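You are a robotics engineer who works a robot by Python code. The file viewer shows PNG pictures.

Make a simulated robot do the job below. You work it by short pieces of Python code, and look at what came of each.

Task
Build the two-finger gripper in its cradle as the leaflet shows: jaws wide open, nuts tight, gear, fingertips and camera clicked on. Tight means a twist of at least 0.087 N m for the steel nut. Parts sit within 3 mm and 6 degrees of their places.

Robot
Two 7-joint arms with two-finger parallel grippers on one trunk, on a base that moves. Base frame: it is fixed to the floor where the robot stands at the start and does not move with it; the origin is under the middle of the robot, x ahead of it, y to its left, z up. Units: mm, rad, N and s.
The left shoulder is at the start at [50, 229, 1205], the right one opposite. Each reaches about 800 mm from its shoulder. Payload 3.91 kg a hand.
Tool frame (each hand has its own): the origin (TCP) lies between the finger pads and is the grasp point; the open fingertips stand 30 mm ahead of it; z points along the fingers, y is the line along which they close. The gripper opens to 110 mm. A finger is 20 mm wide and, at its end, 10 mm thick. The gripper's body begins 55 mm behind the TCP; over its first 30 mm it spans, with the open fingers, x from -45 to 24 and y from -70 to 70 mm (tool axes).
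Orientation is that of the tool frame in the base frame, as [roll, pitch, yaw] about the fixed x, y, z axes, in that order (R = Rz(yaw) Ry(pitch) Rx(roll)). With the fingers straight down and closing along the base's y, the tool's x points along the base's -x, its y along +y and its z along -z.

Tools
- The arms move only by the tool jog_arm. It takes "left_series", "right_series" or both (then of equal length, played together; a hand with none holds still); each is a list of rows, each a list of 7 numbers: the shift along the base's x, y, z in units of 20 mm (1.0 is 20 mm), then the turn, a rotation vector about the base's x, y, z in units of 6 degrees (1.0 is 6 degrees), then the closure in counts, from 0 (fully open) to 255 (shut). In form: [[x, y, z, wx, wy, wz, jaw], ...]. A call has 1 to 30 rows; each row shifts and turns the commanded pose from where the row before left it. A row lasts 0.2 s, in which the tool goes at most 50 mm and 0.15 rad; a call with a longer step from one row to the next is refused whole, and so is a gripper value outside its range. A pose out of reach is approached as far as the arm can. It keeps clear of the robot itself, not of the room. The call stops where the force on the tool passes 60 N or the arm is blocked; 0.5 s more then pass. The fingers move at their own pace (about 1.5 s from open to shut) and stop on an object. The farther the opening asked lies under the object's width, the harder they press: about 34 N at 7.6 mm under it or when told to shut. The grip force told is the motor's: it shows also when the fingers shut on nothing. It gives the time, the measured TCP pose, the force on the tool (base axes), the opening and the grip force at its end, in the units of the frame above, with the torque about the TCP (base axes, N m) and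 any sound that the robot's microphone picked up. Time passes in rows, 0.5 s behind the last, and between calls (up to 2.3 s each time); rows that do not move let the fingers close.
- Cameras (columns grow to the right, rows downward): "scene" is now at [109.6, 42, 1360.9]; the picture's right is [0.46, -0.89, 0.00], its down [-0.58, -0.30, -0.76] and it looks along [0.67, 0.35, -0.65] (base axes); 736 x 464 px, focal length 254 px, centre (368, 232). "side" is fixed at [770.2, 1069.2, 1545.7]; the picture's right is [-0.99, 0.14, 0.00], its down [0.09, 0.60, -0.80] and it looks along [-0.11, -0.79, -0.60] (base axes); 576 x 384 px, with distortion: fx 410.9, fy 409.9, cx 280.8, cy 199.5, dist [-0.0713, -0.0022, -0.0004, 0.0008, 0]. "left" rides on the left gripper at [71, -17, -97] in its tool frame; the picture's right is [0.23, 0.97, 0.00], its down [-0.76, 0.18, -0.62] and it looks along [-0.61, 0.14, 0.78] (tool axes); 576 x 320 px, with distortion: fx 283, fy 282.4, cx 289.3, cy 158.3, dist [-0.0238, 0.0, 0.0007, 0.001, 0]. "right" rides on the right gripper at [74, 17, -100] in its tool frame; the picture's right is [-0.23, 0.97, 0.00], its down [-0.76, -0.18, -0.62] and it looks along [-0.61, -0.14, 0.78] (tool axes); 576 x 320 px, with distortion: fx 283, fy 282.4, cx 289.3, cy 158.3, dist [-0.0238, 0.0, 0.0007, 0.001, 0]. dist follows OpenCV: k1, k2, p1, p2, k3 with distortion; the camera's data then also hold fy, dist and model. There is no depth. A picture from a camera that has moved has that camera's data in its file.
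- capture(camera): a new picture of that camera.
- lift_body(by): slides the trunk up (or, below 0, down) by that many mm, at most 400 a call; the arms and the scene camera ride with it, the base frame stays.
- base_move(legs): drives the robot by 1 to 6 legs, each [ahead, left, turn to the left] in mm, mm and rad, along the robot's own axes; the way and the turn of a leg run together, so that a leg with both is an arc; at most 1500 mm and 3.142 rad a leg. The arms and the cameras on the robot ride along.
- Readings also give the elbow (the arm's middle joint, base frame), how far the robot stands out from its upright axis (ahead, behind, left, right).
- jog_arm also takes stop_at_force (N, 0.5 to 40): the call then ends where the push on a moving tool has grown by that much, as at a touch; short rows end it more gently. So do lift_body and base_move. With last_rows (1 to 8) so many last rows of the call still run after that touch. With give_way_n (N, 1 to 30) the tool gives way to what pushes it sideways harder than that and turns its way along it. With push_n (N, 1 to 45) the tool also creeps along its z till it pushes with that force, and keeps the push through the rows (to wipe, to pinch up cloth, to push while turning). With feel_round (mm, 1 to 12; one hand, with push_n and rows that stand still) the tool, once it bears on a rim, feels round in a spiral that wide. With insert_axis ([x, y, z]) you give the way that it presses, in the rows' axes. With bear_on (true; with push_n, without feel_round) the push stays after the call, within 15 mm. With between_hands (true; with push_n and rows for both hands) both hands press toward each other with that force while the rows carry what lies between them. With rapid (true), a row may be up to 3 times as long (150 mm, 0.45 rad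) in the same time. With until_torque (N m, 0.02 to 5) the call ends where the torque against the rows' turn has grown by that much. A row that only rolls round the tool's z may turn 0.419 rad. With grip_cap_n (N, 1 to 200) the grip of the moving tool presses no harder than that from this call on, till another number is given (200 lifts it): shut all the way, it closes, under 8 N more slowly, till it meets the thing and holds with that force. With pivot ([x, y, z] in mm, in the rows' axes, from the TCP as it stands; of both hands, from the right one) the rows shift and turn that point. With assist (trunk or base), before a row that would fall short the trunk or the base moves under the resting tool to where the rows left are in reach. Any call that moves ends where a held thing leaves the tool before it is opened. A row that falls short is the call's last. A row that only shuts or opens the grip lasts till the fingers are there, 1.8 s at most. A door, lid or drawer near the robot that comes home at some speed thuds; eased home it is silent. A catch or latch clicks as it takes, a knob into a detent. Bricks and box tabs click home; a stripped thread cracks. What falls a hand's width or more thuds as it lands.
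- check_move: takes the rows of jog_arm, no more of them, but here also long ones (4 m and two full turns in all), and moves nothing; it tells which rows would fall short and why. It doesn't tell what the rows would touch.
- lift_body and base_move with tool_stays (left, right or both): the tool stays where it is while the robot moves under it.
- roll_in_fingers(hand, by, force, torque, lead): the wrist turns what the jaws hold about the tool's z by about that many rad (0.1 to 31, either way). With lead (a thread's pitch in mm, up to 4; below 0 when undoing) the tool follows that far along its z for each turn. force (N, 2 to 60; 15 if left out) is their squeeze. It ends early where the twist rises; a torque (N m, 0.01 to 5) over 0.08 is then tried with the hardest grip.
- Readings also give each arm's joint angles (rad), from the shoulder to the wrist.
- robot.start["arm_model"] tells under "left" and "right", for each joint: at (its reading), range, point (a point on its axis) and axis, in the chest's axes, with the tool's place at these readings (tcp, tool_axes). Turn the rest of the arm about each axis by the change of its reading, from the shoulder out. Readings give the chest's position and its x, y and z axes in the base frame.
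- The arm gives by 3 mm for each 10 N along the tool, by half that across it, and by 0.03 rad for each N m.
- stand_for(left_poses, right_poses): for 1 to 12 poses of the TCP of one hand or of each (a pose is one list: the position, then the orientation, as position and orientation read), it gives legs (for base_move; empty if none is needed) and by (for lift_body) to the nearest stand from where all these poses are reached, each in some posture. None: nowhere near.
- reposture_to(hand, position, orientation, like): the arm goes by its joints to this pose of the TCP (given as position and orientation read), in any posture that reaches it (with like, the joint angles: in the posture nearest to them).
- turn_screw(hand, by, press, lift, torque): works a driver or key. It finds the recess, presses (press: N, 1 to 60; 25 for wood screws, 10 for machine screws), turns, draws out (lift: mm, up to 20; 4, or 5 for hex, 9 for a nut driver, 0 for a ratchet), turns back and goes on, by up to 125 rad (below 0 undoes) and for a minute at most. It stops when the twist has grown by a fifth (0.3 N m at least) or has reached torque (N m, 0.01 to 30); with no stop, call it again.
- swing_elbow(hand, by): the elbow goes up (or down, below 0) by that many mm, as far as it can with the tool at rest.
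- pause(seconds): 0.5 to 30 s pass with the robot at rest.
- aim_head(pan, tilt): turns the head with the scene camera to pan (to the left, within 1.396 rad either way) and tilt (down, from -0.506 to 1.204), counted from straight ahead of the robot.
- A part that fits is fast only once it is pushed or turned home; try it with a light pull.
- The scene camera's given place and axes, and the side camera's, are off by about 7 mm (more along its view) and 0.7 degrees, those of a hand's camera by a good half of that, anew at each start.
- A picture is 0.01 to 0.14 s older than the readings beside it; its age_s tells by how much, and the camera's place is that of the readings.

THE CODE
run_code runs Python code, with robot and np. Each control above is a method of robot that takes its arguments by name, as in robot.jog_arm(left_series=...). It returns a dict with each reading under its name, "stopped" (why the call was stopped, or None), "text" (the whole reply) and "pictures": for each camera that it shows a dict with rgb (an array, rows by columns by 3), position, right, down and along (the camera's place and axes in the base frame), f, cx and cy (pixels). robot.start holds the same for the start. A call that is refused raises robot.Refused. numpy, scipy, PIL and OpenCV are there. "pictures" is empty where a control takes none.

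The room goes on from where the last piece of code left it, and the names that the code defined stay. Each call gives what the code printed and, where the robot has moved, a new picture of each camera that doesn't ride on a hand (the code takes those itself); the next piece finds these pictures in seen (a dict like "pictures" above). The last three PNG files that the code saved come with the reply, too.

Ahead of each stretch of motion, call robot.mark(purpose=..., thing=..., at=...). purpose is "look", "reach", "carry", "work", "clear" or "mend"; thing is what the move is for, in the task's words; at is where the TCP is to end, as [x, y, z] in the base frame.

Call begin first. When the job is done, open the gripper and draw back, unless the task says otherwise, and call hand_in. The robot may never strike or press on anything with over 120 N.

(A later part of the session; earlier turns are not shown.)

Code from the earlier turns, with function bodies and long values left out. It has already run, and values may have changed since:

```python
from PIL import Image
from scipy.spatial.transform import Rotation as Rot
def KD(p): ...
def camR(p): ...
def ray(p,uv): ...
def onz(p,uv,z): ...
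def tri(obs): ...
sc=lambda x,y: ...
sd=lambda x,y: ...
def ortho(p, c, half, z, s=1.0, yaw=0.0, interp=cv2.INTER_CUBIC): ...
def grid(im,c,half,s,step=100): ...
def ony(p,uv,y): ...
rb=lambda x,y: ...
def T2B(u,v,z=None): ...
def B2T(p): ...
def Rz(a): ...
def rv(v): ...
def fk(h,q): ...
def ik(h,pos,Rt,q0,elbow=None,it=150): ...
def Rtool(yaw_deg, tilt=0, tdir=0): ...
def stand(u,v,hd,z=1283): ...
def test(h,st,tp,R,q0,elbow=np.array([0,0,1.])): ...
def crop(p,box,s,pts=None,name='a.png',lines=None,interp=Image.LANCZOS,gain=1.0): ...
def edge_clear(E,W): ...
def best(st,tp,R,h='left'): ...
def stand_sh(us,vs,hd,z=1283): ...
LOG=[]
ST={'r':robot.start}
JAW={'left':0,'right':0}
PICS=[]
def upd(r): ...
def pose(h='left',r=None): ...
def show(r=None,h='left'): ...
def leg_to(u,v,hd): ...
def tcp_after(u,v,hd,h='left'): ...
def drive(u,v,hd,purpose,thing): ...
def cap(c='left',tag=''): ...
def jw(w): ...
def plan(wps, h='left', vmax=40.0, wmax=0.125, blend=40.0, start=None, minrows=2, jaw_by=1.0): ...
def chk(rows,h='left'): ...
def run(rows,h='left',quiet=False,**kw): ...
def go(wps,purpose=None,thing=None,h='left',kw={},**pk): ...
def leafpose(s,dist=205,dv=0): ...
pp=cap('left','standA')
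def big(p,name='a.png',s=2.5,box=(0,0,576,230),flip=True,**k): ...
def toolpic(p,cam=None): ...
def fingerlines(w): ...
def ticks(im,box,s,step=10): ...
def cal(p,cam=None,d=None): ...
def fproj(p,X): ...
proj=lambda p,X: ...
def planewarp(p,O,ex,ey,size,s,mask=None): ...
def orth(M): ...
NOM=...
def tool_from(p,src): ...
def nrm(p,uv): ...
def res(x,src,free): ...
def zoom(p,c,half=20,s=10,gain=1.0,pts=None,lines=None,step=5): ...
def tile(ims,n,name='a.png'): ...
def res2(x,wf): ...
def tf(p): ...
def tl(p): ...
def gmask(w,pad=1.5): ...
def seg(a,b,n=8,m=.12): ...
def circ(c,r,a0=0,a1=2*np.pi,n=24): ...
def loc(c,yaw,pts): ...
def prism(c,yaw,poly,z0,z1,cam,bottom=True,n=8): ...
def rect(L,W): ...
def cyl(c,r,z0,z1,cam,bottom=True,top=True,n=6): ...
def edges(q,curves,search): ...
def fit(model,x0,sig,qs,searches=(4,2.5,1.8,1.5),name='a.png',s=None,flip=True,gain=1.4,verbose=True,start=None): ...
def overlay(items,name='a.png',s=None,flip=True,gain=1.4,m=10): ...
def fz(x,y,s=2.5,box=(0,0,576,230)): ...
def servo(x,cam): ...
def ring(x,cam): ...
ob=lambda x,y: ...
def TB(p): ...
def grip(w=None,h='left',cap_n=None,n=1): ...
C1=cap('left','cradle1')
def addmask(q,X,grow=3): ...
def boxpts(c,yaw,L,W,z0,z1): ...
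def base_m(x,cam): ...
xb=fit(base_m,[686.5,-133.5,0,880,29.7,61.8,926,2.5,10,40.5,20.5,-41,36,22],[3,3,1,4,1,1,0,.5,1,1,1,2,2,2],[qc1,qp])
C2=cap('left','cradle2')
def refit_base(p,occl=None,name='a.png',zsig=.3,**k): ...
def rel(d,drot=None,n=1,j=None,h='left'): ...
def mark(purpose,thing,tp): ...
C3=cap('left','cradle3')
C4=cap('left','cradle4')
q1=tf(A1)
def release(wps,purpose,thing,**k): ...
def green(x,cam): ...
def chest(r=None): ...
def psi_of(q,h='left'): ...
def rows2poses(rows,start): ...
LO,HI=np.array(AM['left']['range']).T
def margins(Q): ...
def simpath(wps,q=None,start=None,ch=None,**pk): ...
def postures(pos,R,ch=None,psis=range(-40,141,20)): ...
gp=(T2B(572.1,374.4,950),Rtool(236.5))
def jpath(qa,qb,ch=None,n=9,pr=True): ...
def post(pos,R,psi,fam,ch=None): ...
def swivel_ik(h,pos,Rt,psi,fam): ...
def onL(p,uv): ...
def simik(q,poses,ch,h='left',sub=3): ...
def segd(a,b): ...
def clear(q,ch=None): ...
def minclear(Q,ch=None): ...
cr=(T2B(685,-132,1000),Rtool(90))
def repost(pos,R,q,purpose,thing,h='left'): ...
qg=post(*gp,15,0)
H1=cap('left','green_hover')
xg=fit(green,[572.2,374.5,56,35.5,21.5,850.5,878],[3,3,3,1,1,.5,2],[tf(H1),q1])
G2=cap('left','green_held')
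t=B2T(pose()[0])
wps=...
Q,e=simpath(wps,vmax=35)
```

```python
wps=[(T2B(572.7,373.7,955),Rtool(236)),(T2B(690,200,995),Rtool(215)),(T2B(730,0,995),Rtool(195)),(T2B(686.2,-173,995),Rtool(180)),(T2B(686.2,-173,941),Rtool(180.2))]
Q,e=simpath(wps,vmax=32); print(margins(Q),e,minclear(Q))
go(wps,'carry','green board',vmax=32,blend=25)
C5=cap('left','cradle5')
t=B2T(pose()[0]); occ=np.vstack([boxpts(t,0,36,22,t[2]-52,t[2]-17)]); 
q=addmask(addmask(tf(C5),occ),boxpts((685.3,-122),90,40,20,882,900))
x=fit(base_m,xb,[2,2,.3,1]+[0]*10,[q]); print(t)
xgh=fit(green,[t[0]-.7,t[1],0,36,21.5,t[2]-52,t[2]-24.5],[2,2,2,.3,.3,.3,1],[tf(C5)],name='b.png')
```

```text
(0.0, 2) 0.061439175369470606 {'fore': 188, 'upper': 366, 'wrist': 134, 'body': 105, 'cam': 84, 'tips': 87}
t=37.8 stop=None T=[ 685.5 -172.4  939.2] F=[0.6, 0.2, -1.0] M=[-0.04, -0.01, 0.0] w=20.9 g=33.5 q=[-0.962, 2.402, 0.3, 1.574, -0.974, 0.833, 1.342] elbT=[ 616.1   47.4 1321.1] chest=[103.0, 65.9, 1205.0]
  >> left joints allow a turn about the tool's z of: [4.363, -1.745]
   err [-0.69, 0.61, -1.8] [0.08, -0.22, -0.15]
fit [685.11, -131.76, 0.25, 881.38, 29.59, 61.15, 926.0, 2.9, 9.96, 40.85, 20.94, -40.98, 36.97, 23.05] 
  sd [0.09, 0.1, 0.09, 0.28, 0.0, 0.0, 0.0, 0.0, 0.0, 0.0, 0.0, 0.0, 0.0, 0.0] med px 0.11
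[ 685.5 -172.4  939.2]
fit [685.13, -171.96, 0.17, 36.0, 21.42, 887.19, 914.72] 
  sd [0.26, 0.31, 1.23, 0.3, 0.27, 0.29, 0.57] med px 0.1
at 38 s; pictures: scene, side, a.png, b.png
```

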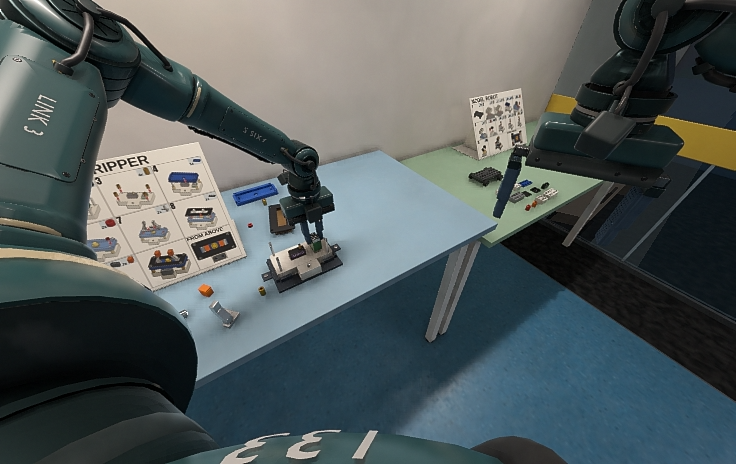

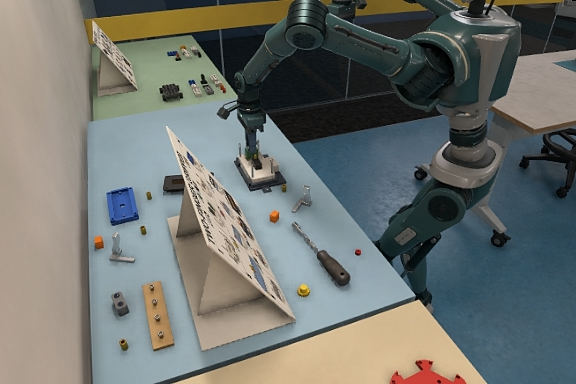

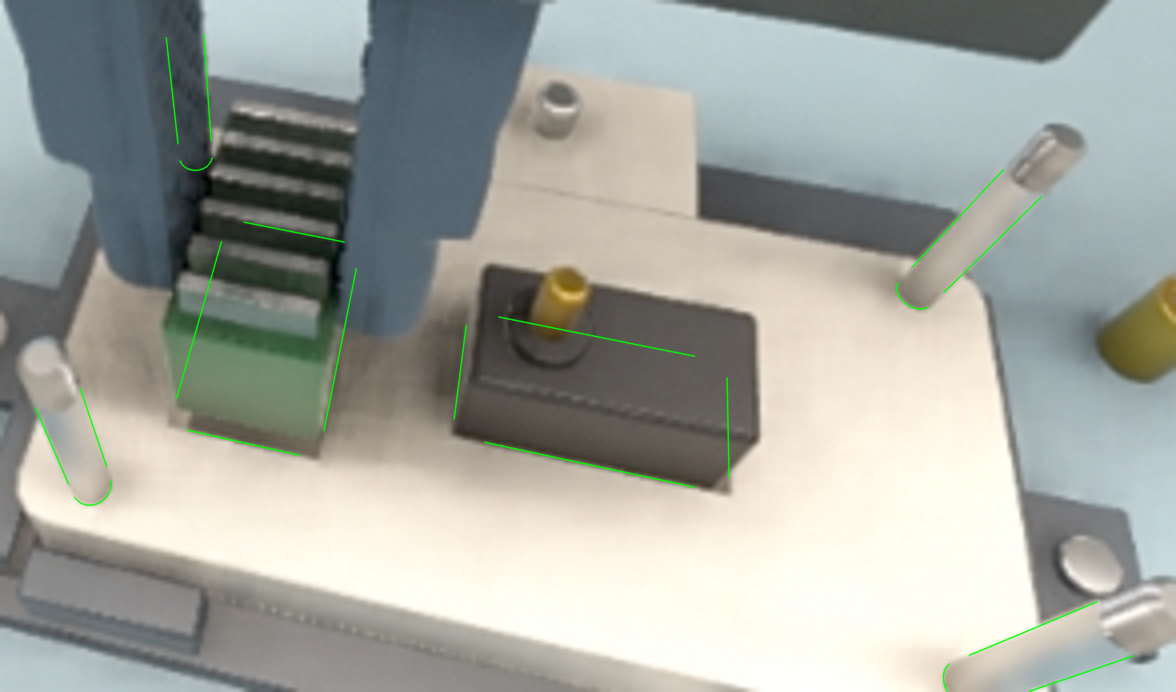

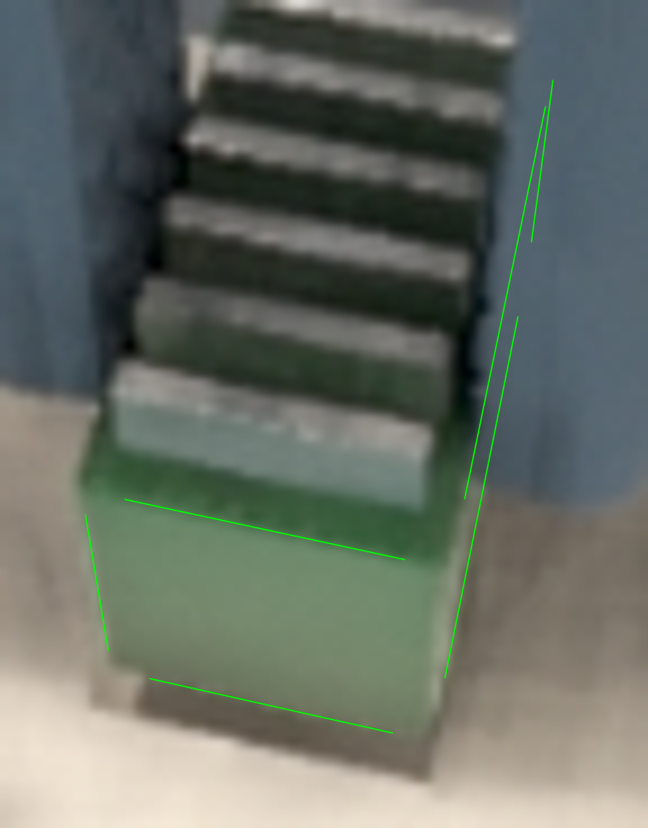

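```python
mark('carry','green board',(685.8,-172.7,914))
run(rel((.35,-.35,-3),n=1)+rel((0,0,-6),n=3)+rel((0,0,-12),n=3)+rel((0,0,-7),n=5),stop_at_force=6)
C6=cap('left','cradle6')
t=B2T(pose()[0]); occ=np.vstack([boxpts(t,0,36,22,882,t[2]-17)]); 
q=addmask(addmask(tf(C6),occ),boxpts((685.3,-122),90,40,20,882,900))
x=fit(base_m,xb,[2,2,.3,1]+[0]*10,[q]); print(t)
```

```text
t=40.4 stop=None T=[ 684.4 -172.9  914.4] F=[2.2, 0.9, 2.4] M=[0.02, -0.06, -0.02] w=20.9 g=34.2 q=[-1.031, 2.417, 0.304, 1.555, -0.979, 0.777, 1.349] elbT=[ 617.9   35.1 1310.3] chest=[102.9, 66.1, 1205.1]
  >> left joints allow a turn about the tool's z of: [4.363, -1.745]
fit [684.58, -131.92, -0.0, 881.26, 29.59, 61.15, 926.0, 2.9, 9.96, 40.85, 20.94, -40.98, 36.97, 23.05] 
  sd [0.08, 0.09, 0.08, 0.21, 0.0, 0.0, 0.0, 0.0, 0.0, 0.0, 0.0, 0.0, 0.0, 0.0] med px 0.18
[ 684.4 -172.9  914.4]
at 40 s; pictures: scene, side, a.png
```

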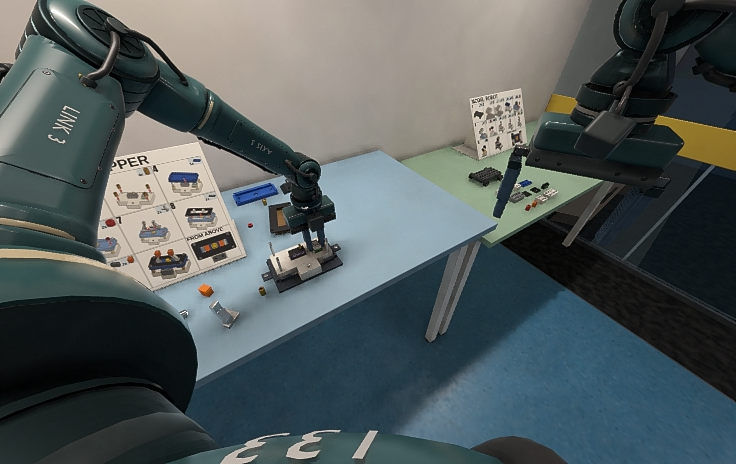

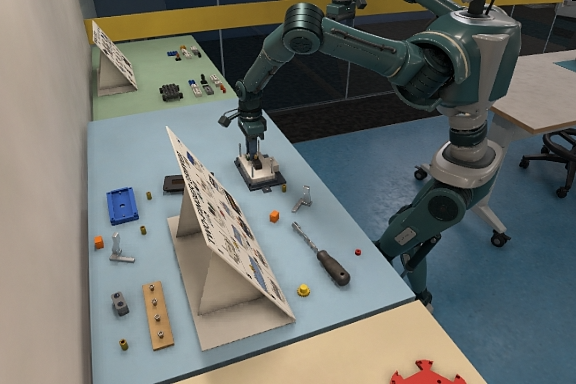

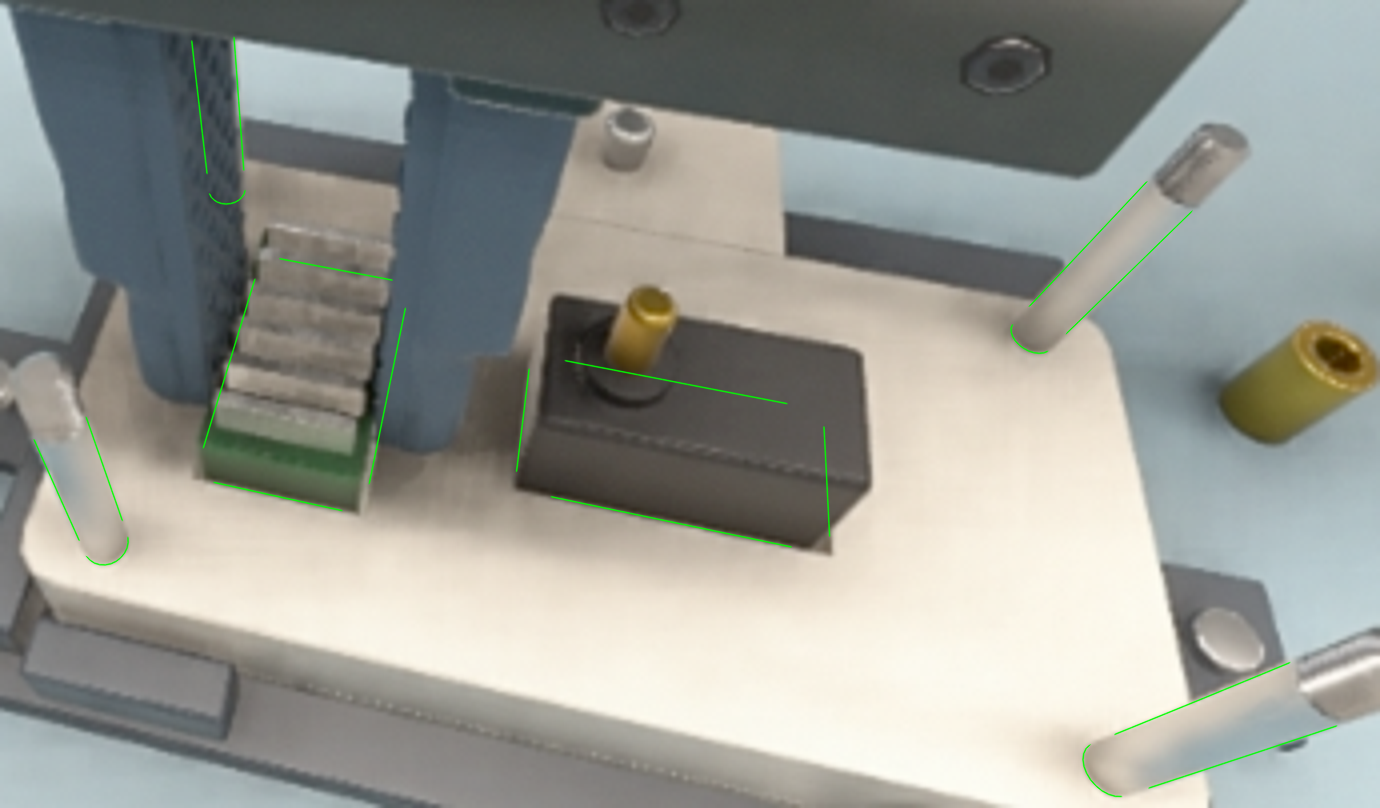

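```python
qc1=tf(C1); print(tri([(qc1,fz(1053,368)),(tf(pp),(367.3,87.3))]))
def spacer(x,cam):
    u,v,r,ri,z0,z1=x; return cyl((u,v),r,z0,z1,cam)+[circ([u,v,z1],ri,n=14)]
xsp=fit(spacer,[636,-18,6,3.3,850.7,869],[3,3,1,1,1,3],[qc1,tf(C6),tf(pp)],searches=(3,2,1.5,1.5))
def posts_m(x,cam):
    u,v,yaw,pu,pv,zs,zp,rt,rp=x; out=[]
    for i in(-1,1):
        for j in(-1,1):
            c=loc((u,v),yaw,[i*pu,j*pv,0]); out+=cyl(c,rp,900,zs-1,cam,top=False,bottom=False,n=8)+cyl(c,rt,zs+1,zp,cam,top='far',bottom=False,n=4)
    return out
xp=fit(posts_m,[685.2,-132,.2,29.6,61.15,920,928,2.8,2.9],[1,1,.3,.5,.5,0,3,.3,.3],[addmask(tf(C1),boxpts((686.6,-124.3),90,40,20,934,972)),tf(C3)],name='b.png')
Image.fromarray(zoom(C3,(150,40),(40,40),10,1)[::-1,::-1]).save('c.png')
```

```text
(array([638.8, -16.2, 869.9]), [0.2, 0.2])
fit [638.13, -16.95, 4.45, 4.17, 848.49, 869.09] 
  sd [0.21, 0.23, 0.12, 0.21, 0.52, 0.31] med px 0.43
fit [685.97, -132.28, 0.24, 29.46, 61.46, 920.0, 925.8, 3.0, 2.94] 
  sd [0.72, 0.27, 0.09, 0.34, 0.59, 0.0, 1.22, 0.07, 0.07] med px 0.22
box (110, 0, 190, 80) s 10
at 40 s; pictures: a.png, b.png, c.png
```

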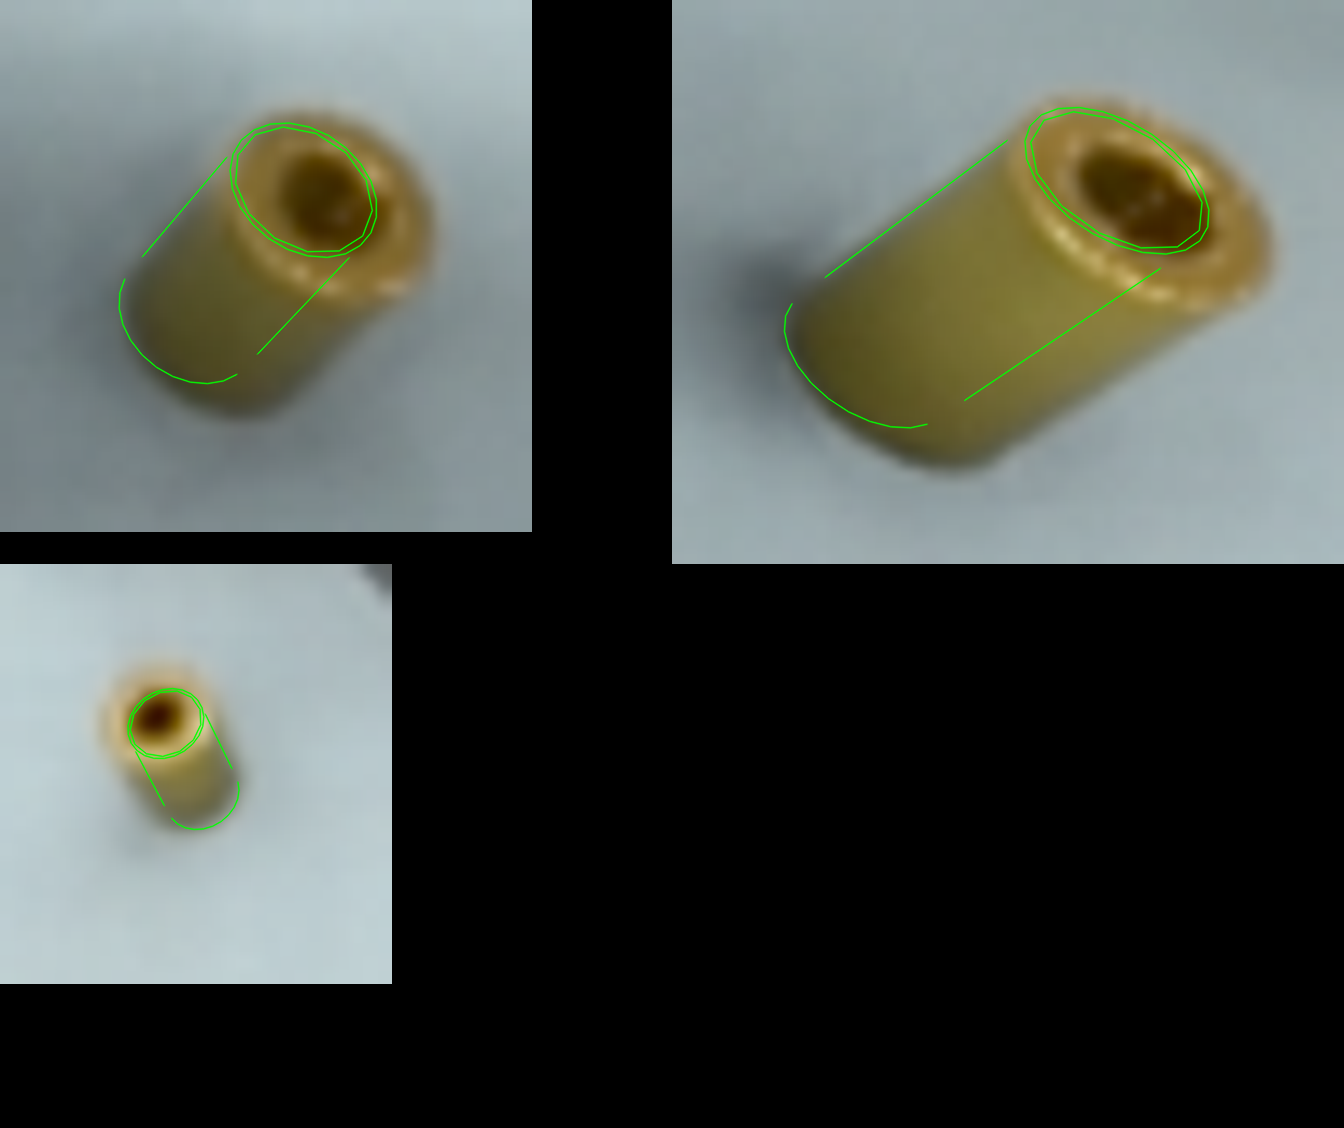

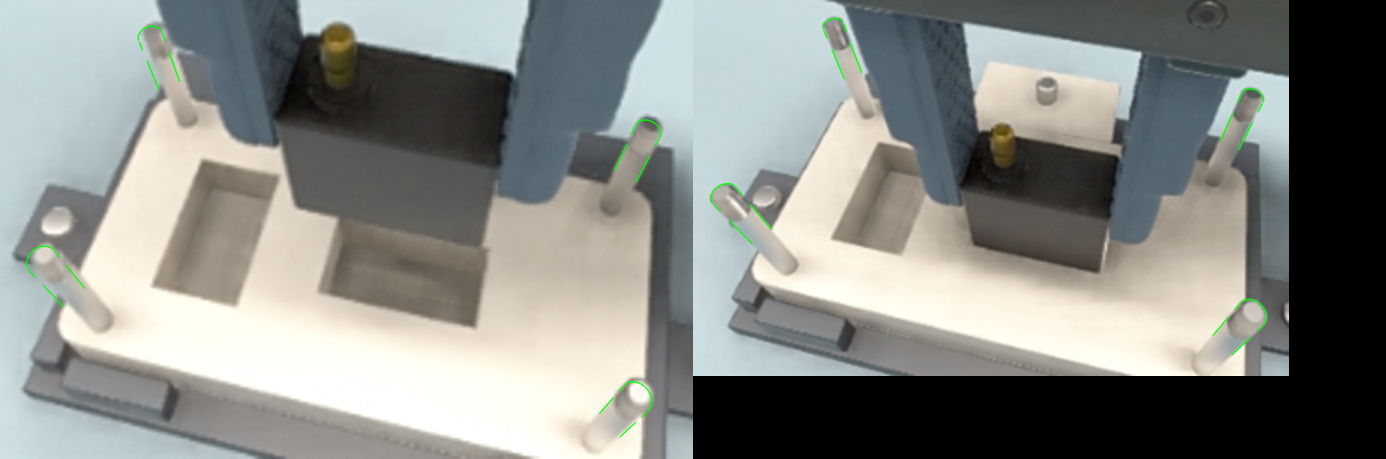

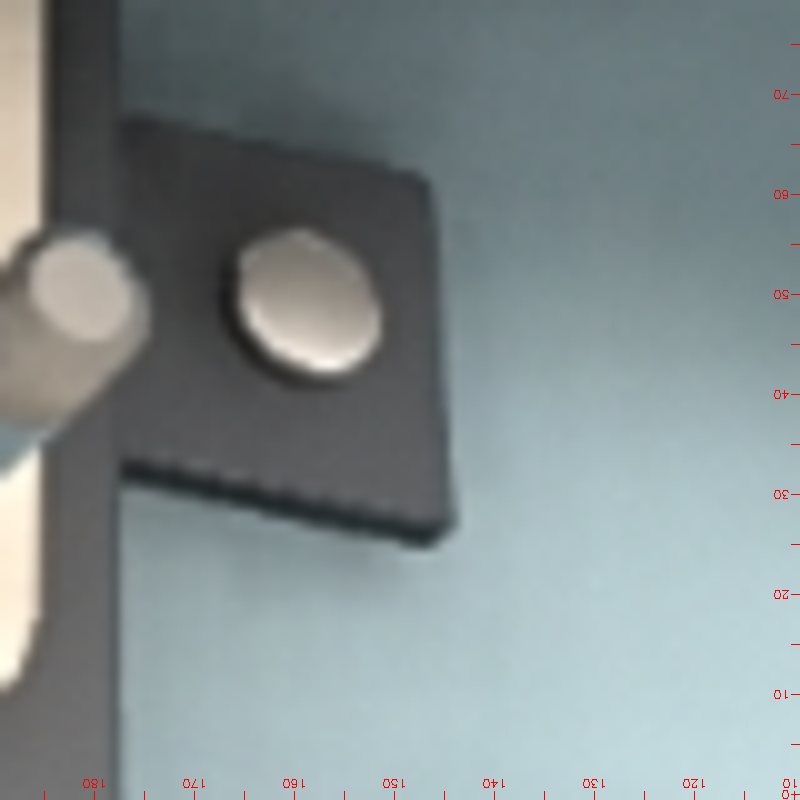

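```python
xsp=fit(spacer,[638.8,-16.2,6,3.3,850.7,869.9],[3,3,.3,.3,1,3],[qc1,tf(C6),tf(pp)],searches=(2,1.5,1.5))
chs=np.mean([l['chest position'] for l in LOG],0)
def base6(x,cam): return base_m(np.r_[x[:4],xb[4:]],cam)
rows_=[]
for p in(C1,C2,C3,C4,C5,C6):
    t=B2T(p['tool'][0]); q=tf(p)
    if p in(C5,C6) if False else p['tag'] in('cradle5','cradle6'):
        addmask(q,boxpts(t,0,36,22,max(882,t[2]-52),t[2]-17)); addmask(q,boxpts((685.3,-122),90,40,20,882,900))
    else: addmask(q,boxpts(t,90,40,20,max(882,t[2]-56),t[2]-18))
    x=fit(base6,[685.2,-132,.2,881.6],[3,3,.5,3],[q],name=None,verbose=False)
    b=x[[0,1,3]]; r=p['read']
    tfk=fk('left',r['left_joint angles'])[0]; C=chest(r)[1]
    a2=b+B2T(tool_from(p,'pic')[0])-t; a3=b+B2T(C@tfk+chs)-t
    a4=b+B2T(p['position']-p['tool'][1]@NOM['t'])-t
    rows_.append(np.r_[b,a4,a3]); print(np.round(rows_[-1],2).tolist(),round(x[2],2))
A_=np.array(rows_); print(A_.mean(0).round(2).tolist(),A_.std(0,ddof=1).round(2).tolist(),((A_[:,:3]+A_[:,3:6]+A_[:,6:])/3).std(0,ddof=1).round(2).tolist())
```

```text
fit [639.11, -15.64, 6.02, 3.19, 849.15, 869.08] 
  sd [0.23, 0.24, 0.09, 0.14, 0.48, 0.33] med px 0.3
[685.11, -131.68, 882.04, 684.84, -130.85, 881.29, 685.21, -133.3, 881.01] 0.13
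[685.17, -133.24, 880.6, 686.12, -131.66, 880.49, 685.36, -133.16, 881.16] 0.27
[686.15, -132.25, 881.85, 685.64, -130.55, 881.28, 685.63, -132.82, 881.32] 0.23
[685.07, -131.69, 881.73, 685.13, -130.63, 880.56, 685.96, -133.23, 881.79] 0.3
[685.1, -131.75, 881.35, 686.23, -131.36, 882.53, 685.88, -132.93, 881.32] 0.26
[684.58, -131.92, 881.26, 686.33, -131.28, 881.81, 684.86, -133.55, 881.22] 0.0
[685.2, -132.09, 881.47, 685.71, -131.06, 881.33, 685.49, -133.16, 881.3] [0.51, 0.6, 0.52, 0.62, 0.44, 0.77, 0.42, 0.26, 0.27] [0.29, 0.32, 0.33]
at 40 s; pictures: a.png
```

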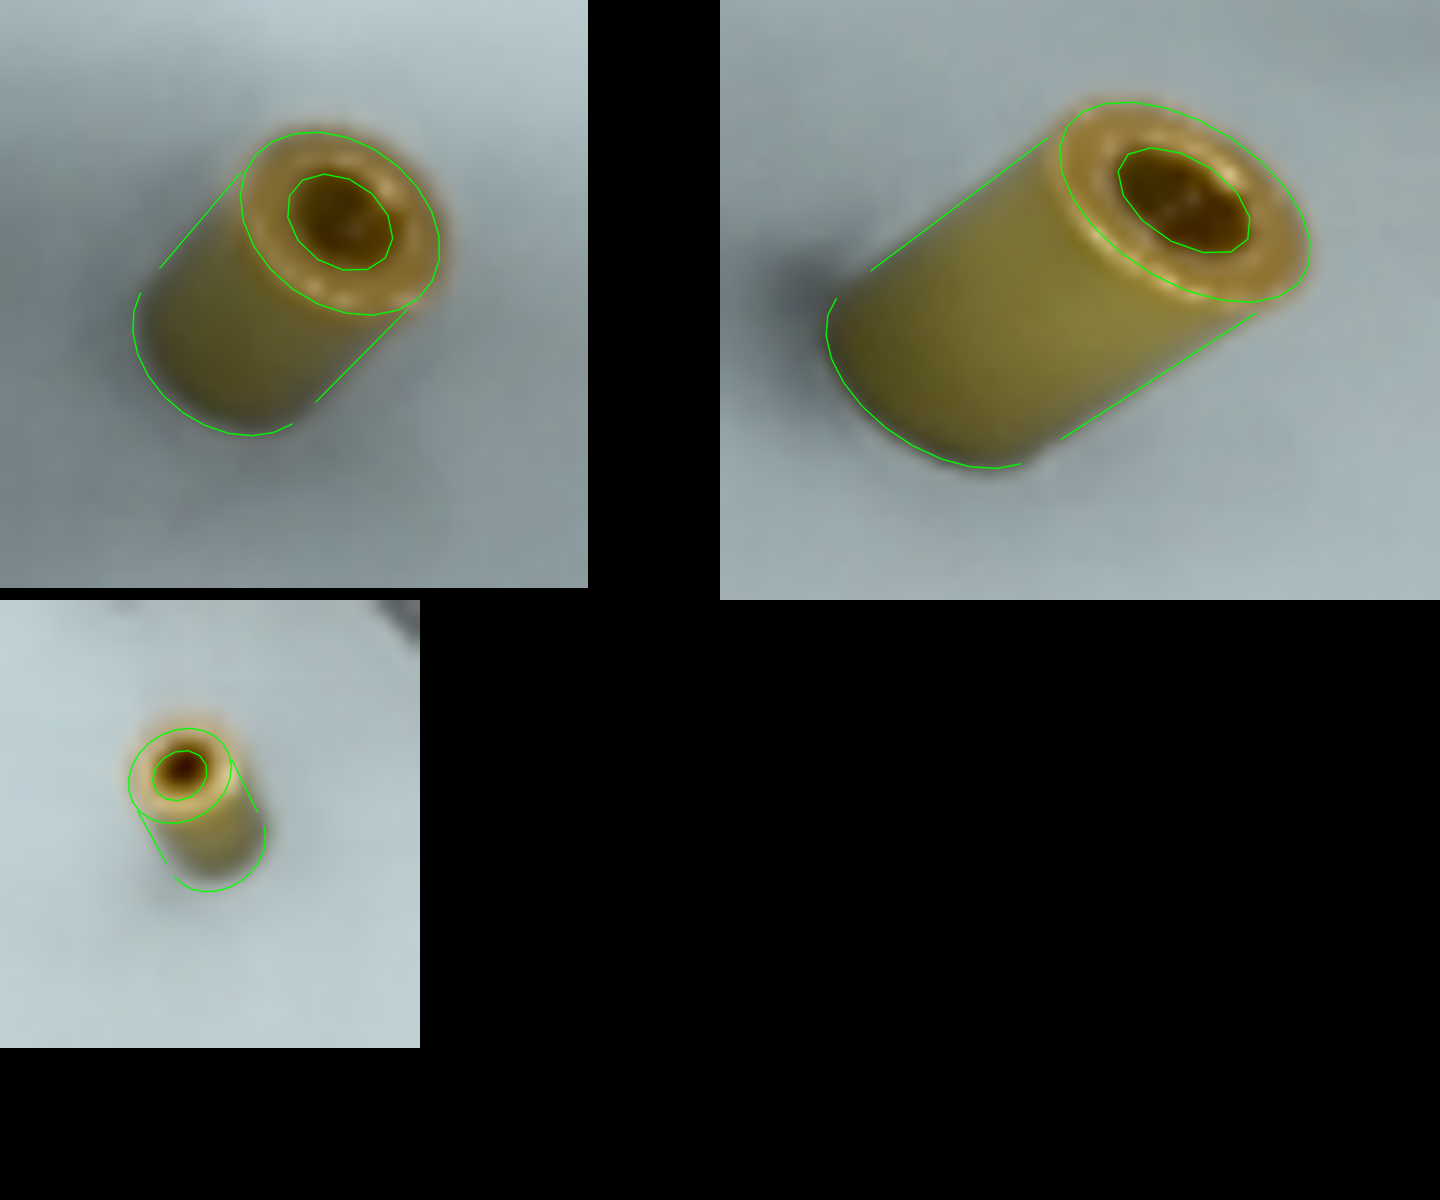

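```python
NOM['t']=np.array([71.,-16.9,-97.]); ZT=850.
def fuse(p):
    t,R=pose('left',p['read']); Rc=orth(camR(p))@NOM['R'].T; Rm=orth(R*.6+Rc*.4)
    p['tool']=(.55*t+.45*(p['position']-Rm@NOM['t']),Rm); return p
_cap=cap
FUSED={}
def cap(c='left',tag=''):
    p=_cap(c,tag)
    if c=='left': fuse(p); FUSED['k']=(tuple(ST['r']['left_position']),p['tool'])
    return p
_pose=pose
def pose(h='left',r=None):
    if r is None and h=='left' and 'k' in FUSED and FUSED['k'][0]==tuple(ST['r']['left_position']): return FUSED['k'][1]
    return _pose(h,r)
def here(): return B2T(pose()[0])
for p in PICS[6:]:
    if p['cam']=='left': fuse(p)
mark('clear','green board',(684.5,-172.9,972))
grip(27)
wps=[(T2B(684.4,-172.9,975),Rtool(180),jw(27)),(T2B(639.1,-15.8,975),Rtool(180),jw(26)),(T2B(639.1,-15.8,889),Rtool(180),jw(26))]
Q,e=simpath(wps,vmax=30); print(margins(Q),e,minclear(Q))
go(wps,'reach','spacer',vmax=30,blend=22)
G3=cap('left','sp1_pre'); t=here()
x=fit(spacer,[639.1,-15.8,6,3.2,850,870],[2,2,.1,.1,.05,.05],[tf(G3)],searches=(3,2,1.5,1.5)); print(t)
```

```text
t=41.5 stop=None T=[ 684.4 -173.7  912.8] F=[-0.8, 0.0, -0.3] M=[-0.02, 0.0, 0.0] w=26.5 g=0.0 q=[-1.035, 2.419, 0.304, 1.555, -0.981, 0.775, 1.351] elbT=[ 621.3   33.8 1309.4] chest=[102.9, 66.0, 1205.0]
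  >> left joints allow a turn about the tool's z of: [4.363, -1.745]
(0.15, 1) 0.07706925345091126 {'fore': 209, 'upper': 328, 'wrist': 156, 'body': 144, 'cam': 100, 'tips': 132}
t=44.5 stop=None T=[638.  -16.7 890.3] F=[-0.6, 1.0, -0.3] M=[-0.05, 0.02, -0.04] w=26.5 g=0.1 q=[-0.618, 2.119, -0.182, 2.044, -1.466, 0.623, 1.588] elbT=[ 619.5  159.9 1323.8] chest=[102.9, 66.0, 1204.7]
  >> left joints allow a turn about the tool's z of: [4.538, -2.094]
   err [-1.14, -0.95, 1.3] [0.2, 0.05, 0.11]
fit [639.41, -16.3, 6.03, 3.29, 850.0, 870.0] 
  sd [0.12, 0.12, 0.08, 0.14, 0.05, 0.05] med px 0.2
[638.  -16.4 890.1]
at 44 s; pictures: scene, side, a.png
```

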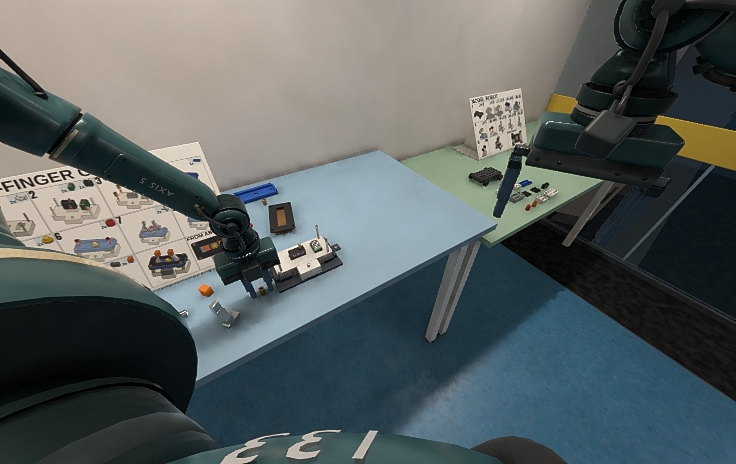

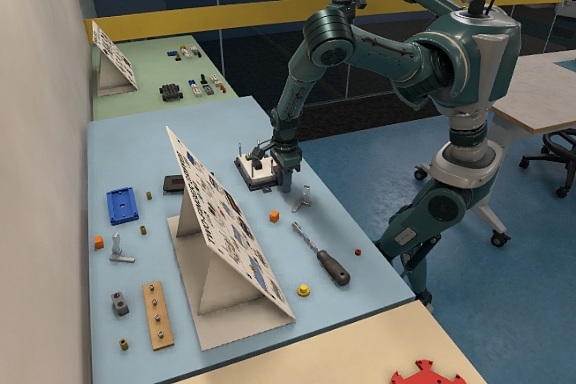

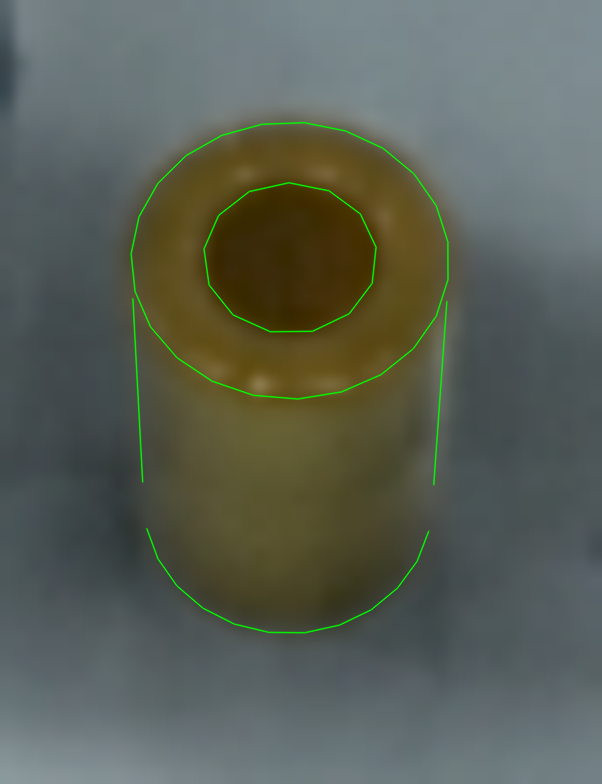

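```python
BC=np.array([685.4,-132.0]); BY=.2; ZB=881.5; PU,PV=29.5,61.25; ZP=927.
POST={k:loc(BC,BY,[i*PU,j*PV,0])[:2] for k,(i,j) in dict(FL=(-1,1),FR=(-1,-1),BL=(1,1),BR=(1,-1)).items()}
def intool(p,X):
    t,R=p['tool']; return R.T@(TB(X)-t)
def tcp_for(X,off,R): return TB(X)-R@off
grip()
G4=cap('left','sp1_held')
x=fit(spacer,[639.4,-16.4,6,3.25,850,870],[2,2,.1,.1,.05,.05],[tf(G4)],searches=(2,1.5,1.5),name='b.png')
off=intool(G4,(x[0],x[1],850)); print('in tool',off)
R=Rtool(180); t=here()
wps=[(T2B(t[0],t[1],985),R),(tcp_for((*POST['FL'],945),off,R),R),(tcp_for((*POST['FL'],932),off,R),R)]
go(wps,'carry','spacer',vmax=30,blend=15)
C7=cap('left','sp1_hover'); big(C7)
```

```text
t=45.2 stop=None T=[638.1 -16.8 890.2] F=[0.5, -0.7, -0.3] M=[-0.01, 0.04, 0.02] w=11.4 g=33.5 q=[-0.613, 2.114, -0.185, 2.044, -1.464, 0.623, 1.581] elbT=[ 618.9  164.2 1319.9] chest=[103.0, 65.9, 1204.7]
  >> left joints allow a turn about the tool's z of: [4.538, -2.094]
fit [639.2, -16.22, 6.0, 3.27, 850.0, 870.0] 
  sd [0.19, 0.37, 0.09, 0.1, 0.05, 0.05] med px 0.21
in tool [ 1.2  0.1 40.3]
t=47.3 stop=None T=[655.8 -69.1 971.3] F=[-0.8, -0.1, 0.4] M=[-0.02, -0.01, -0.03] w=11.4 g=33.7 q=[-0.49, 2.201, -0.045, 1.967, -1.176, 0.843, 1.428] elbT=[ 603.9  155.8 1353.3] chest=[103.0, 65.9, 1204.7]
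  >> left joints allow a turn about the tool's z of: [4.538, -1.92]
   err [1.34, 1.72, -1.0] [-0.17, 0.08, 0.11]
at 47 s; pictures: scene, side, b.png, a.png
```

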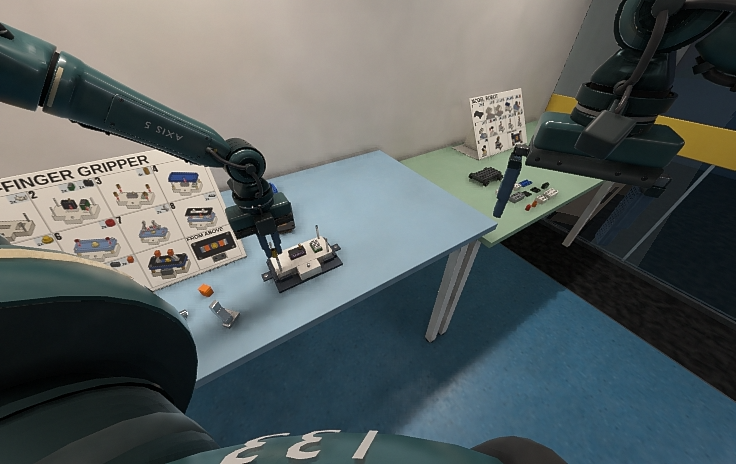

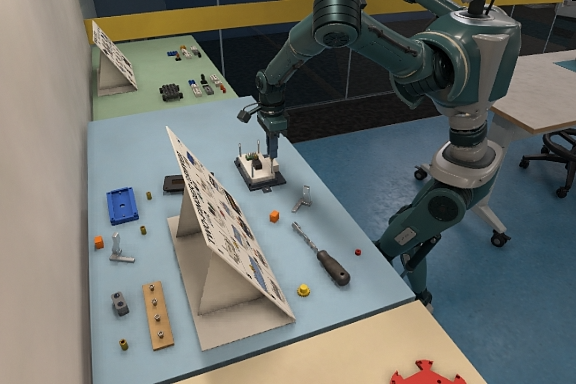

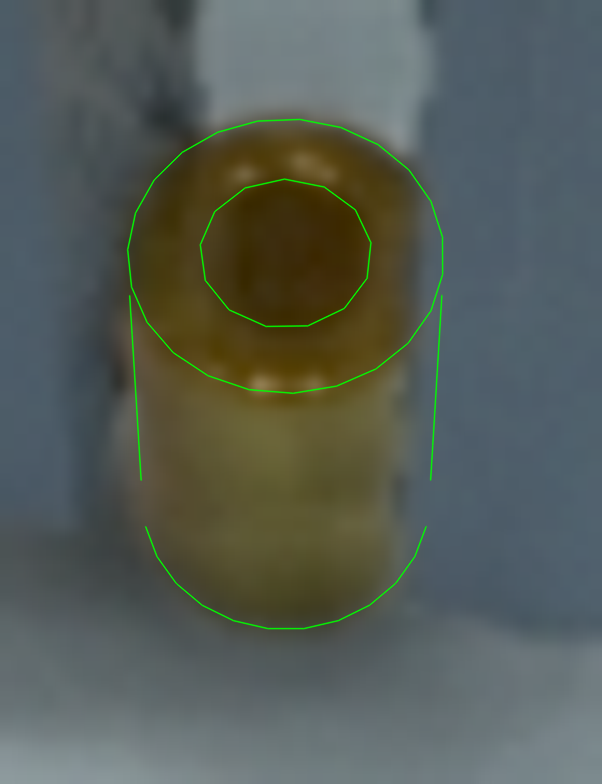

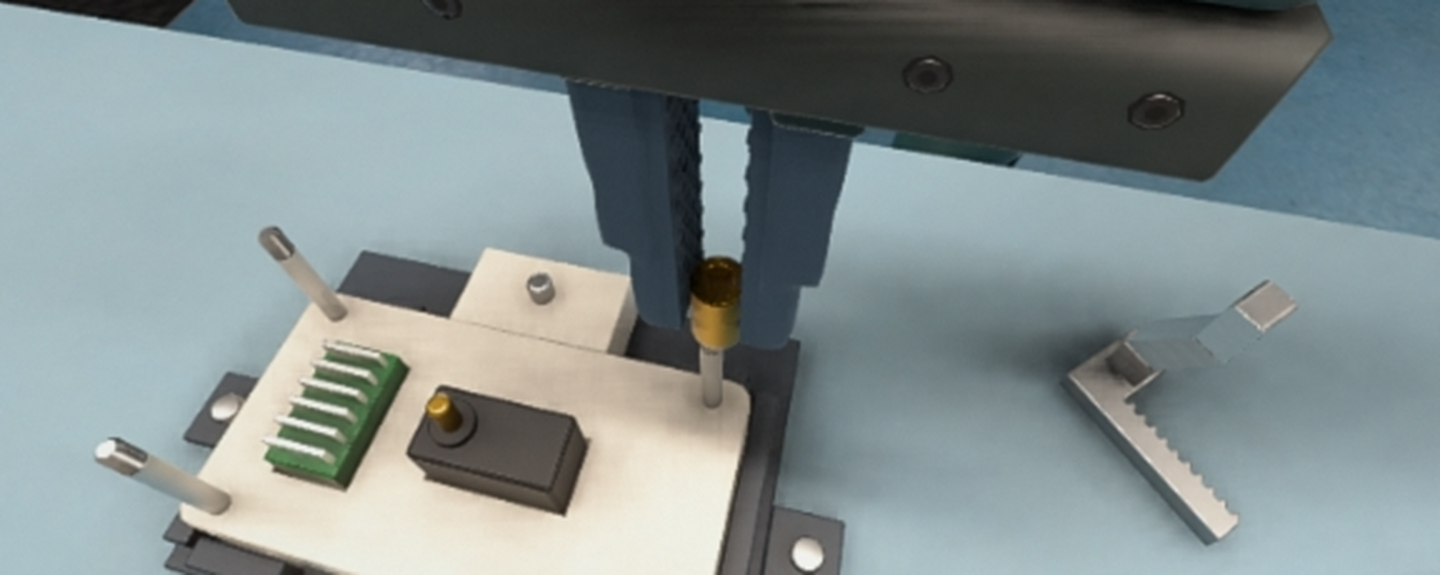

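```python
DONE=set()
def base_posts(x,cam,zlo=None):
    u,v,z,yaw=x; out=[]
    for k,(i,j) in dict(FL=(-1,1),FR=(-1,-1),BL=(1,1),BR=(1,-1)).items():
        c=loc((u,v),yaw,[i*PU,j*PV,0])
        if k in DONE: out+=cyl(c,6,z,z+20,cam,top=False,n=6)+cyl(c,2.92,z+26,z+38,cam,top=False,bottom=False,n=6)
        else: out+=cyl(c,2.92,z,z+38,cam,top=False,n=12)
    return out
def locate(p,occ=[],model=None,name='a.png',zsig=.5,**k):
    q=tf(p)
    for o in occ: addmask(q,o)
    x=fit(model or base_posts,[*BC,ZB,BY],[2,2,zsig,.15],[q],name=name,**k)
    return x
def heldcyl(p,off,r,hgt):
    t,R=p['tool']; c=B2T(t+R@off); return np.vstack([circ(c,r),circ(c+[0,0,hgt],r)])
def postat(x,k):
    i,j=dict(FL=(-1,1),FR=(-1,-1),BL=(1,1),BR=(1,-1))[k]; return loc(x[:2],x[3],[i*PU,j*PV,0])[:2]
x=locate(C7,[heldcyl(C7,off,6,20)])
t,R=C7['tool']; c=B2T(t+R@off); print('post',postat(x,'FL'),'spacer bottom',c,'corr',(postat(x,'FL')-c[:2]).round(2).tolist())
xx=fit(spacer,[c[0],c[1],6,3.25,c[2],c[2]+20],[2,2,.1,.1,.05,.05],[tf(C7)],searches=(2,1.5,1.5),name='b.png')
```

```text
fit [685.2, -132.42, 881.1, 0.08] 
  sd [0.14, 0.13, 0.33, 0.12] med px 0.13
post [655.6 -71.2] spacer bottom [656.6 -69.1 931.4] corr [-0.96, -2.06]
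fit [656.82, -69.44, 6.04, 3.26, 931.36, 951.36] 
  sd [0.21, 0.32, 0.12, 0.1, 0.05, 0.05] med px 0.16
at 47 s; pictures: a.png, b.png
```

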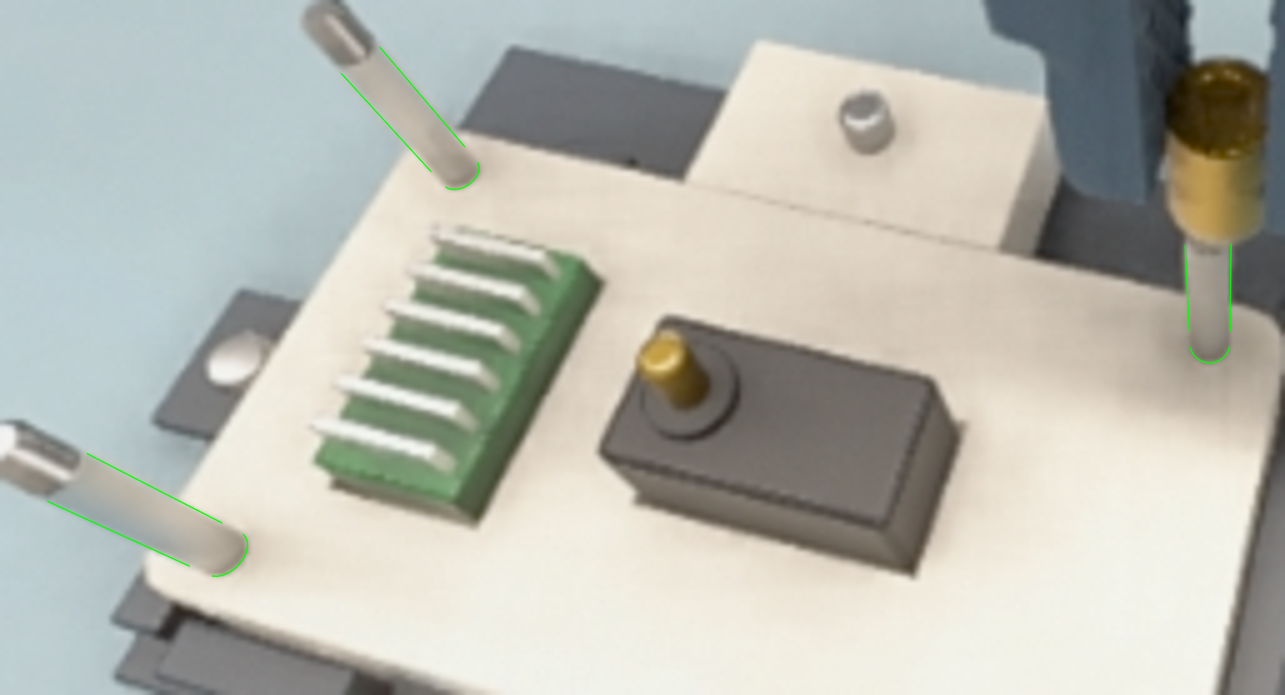

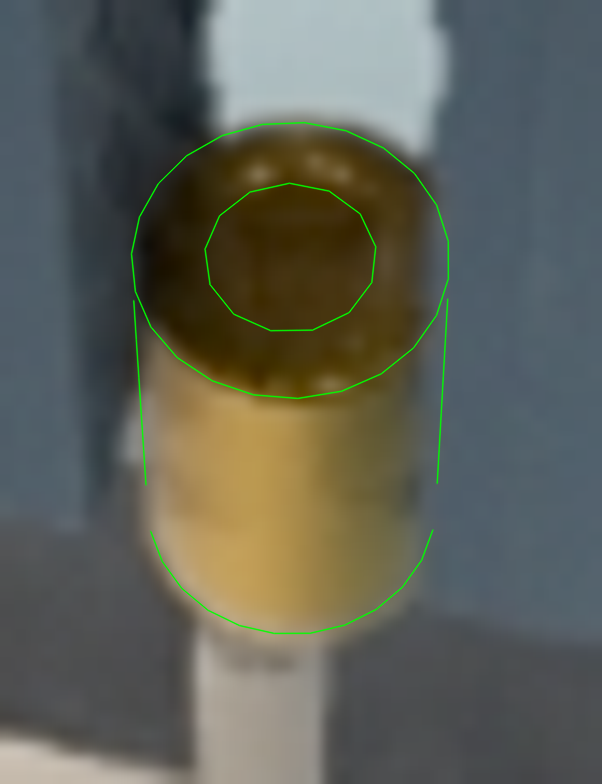

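```python
mark('carry','spacer',(654.4,-71,922))
r=run(rel((-1.1,-1.85,-1.5),n=2)+rel((0,0,-8),n=4)+rel((0,0,-35),n=7)+rel((0,0,-7),n=4),stop_at_force=6)
C8=cap('left','sp1_down'); print(here()); big(C8)
```

```text
t=49.0 stop=stopped in row 6 (left hand): the force on the tool changed by as much as was asked; the commanded pose now lies on the row's line, as far along as the tool got T=[655.8 -73.5 965.9] F=[0.3, -0.4, 0.8] M=[0.02, 0.02, 0.0] w=11.4 g=33.8 q=[-0.525, 2.208, -0.024, 1.96, -1.178, 0.829, 1.438] elbT=[ 606.7  151.8 1353. ] chest=[102.9, 65.9, 1204.6]
  >> left joints allow a turn about the tool's z of: [4.538, -1.92]
  >> stopped in row 6 (left hand): the force on the tool changed by as much as was asked; the commanded pose now lies on the row's line, as far along as the tool got
[655.3 -73.  966.3]
at 49 s; pictures: scene, side, a.png
```

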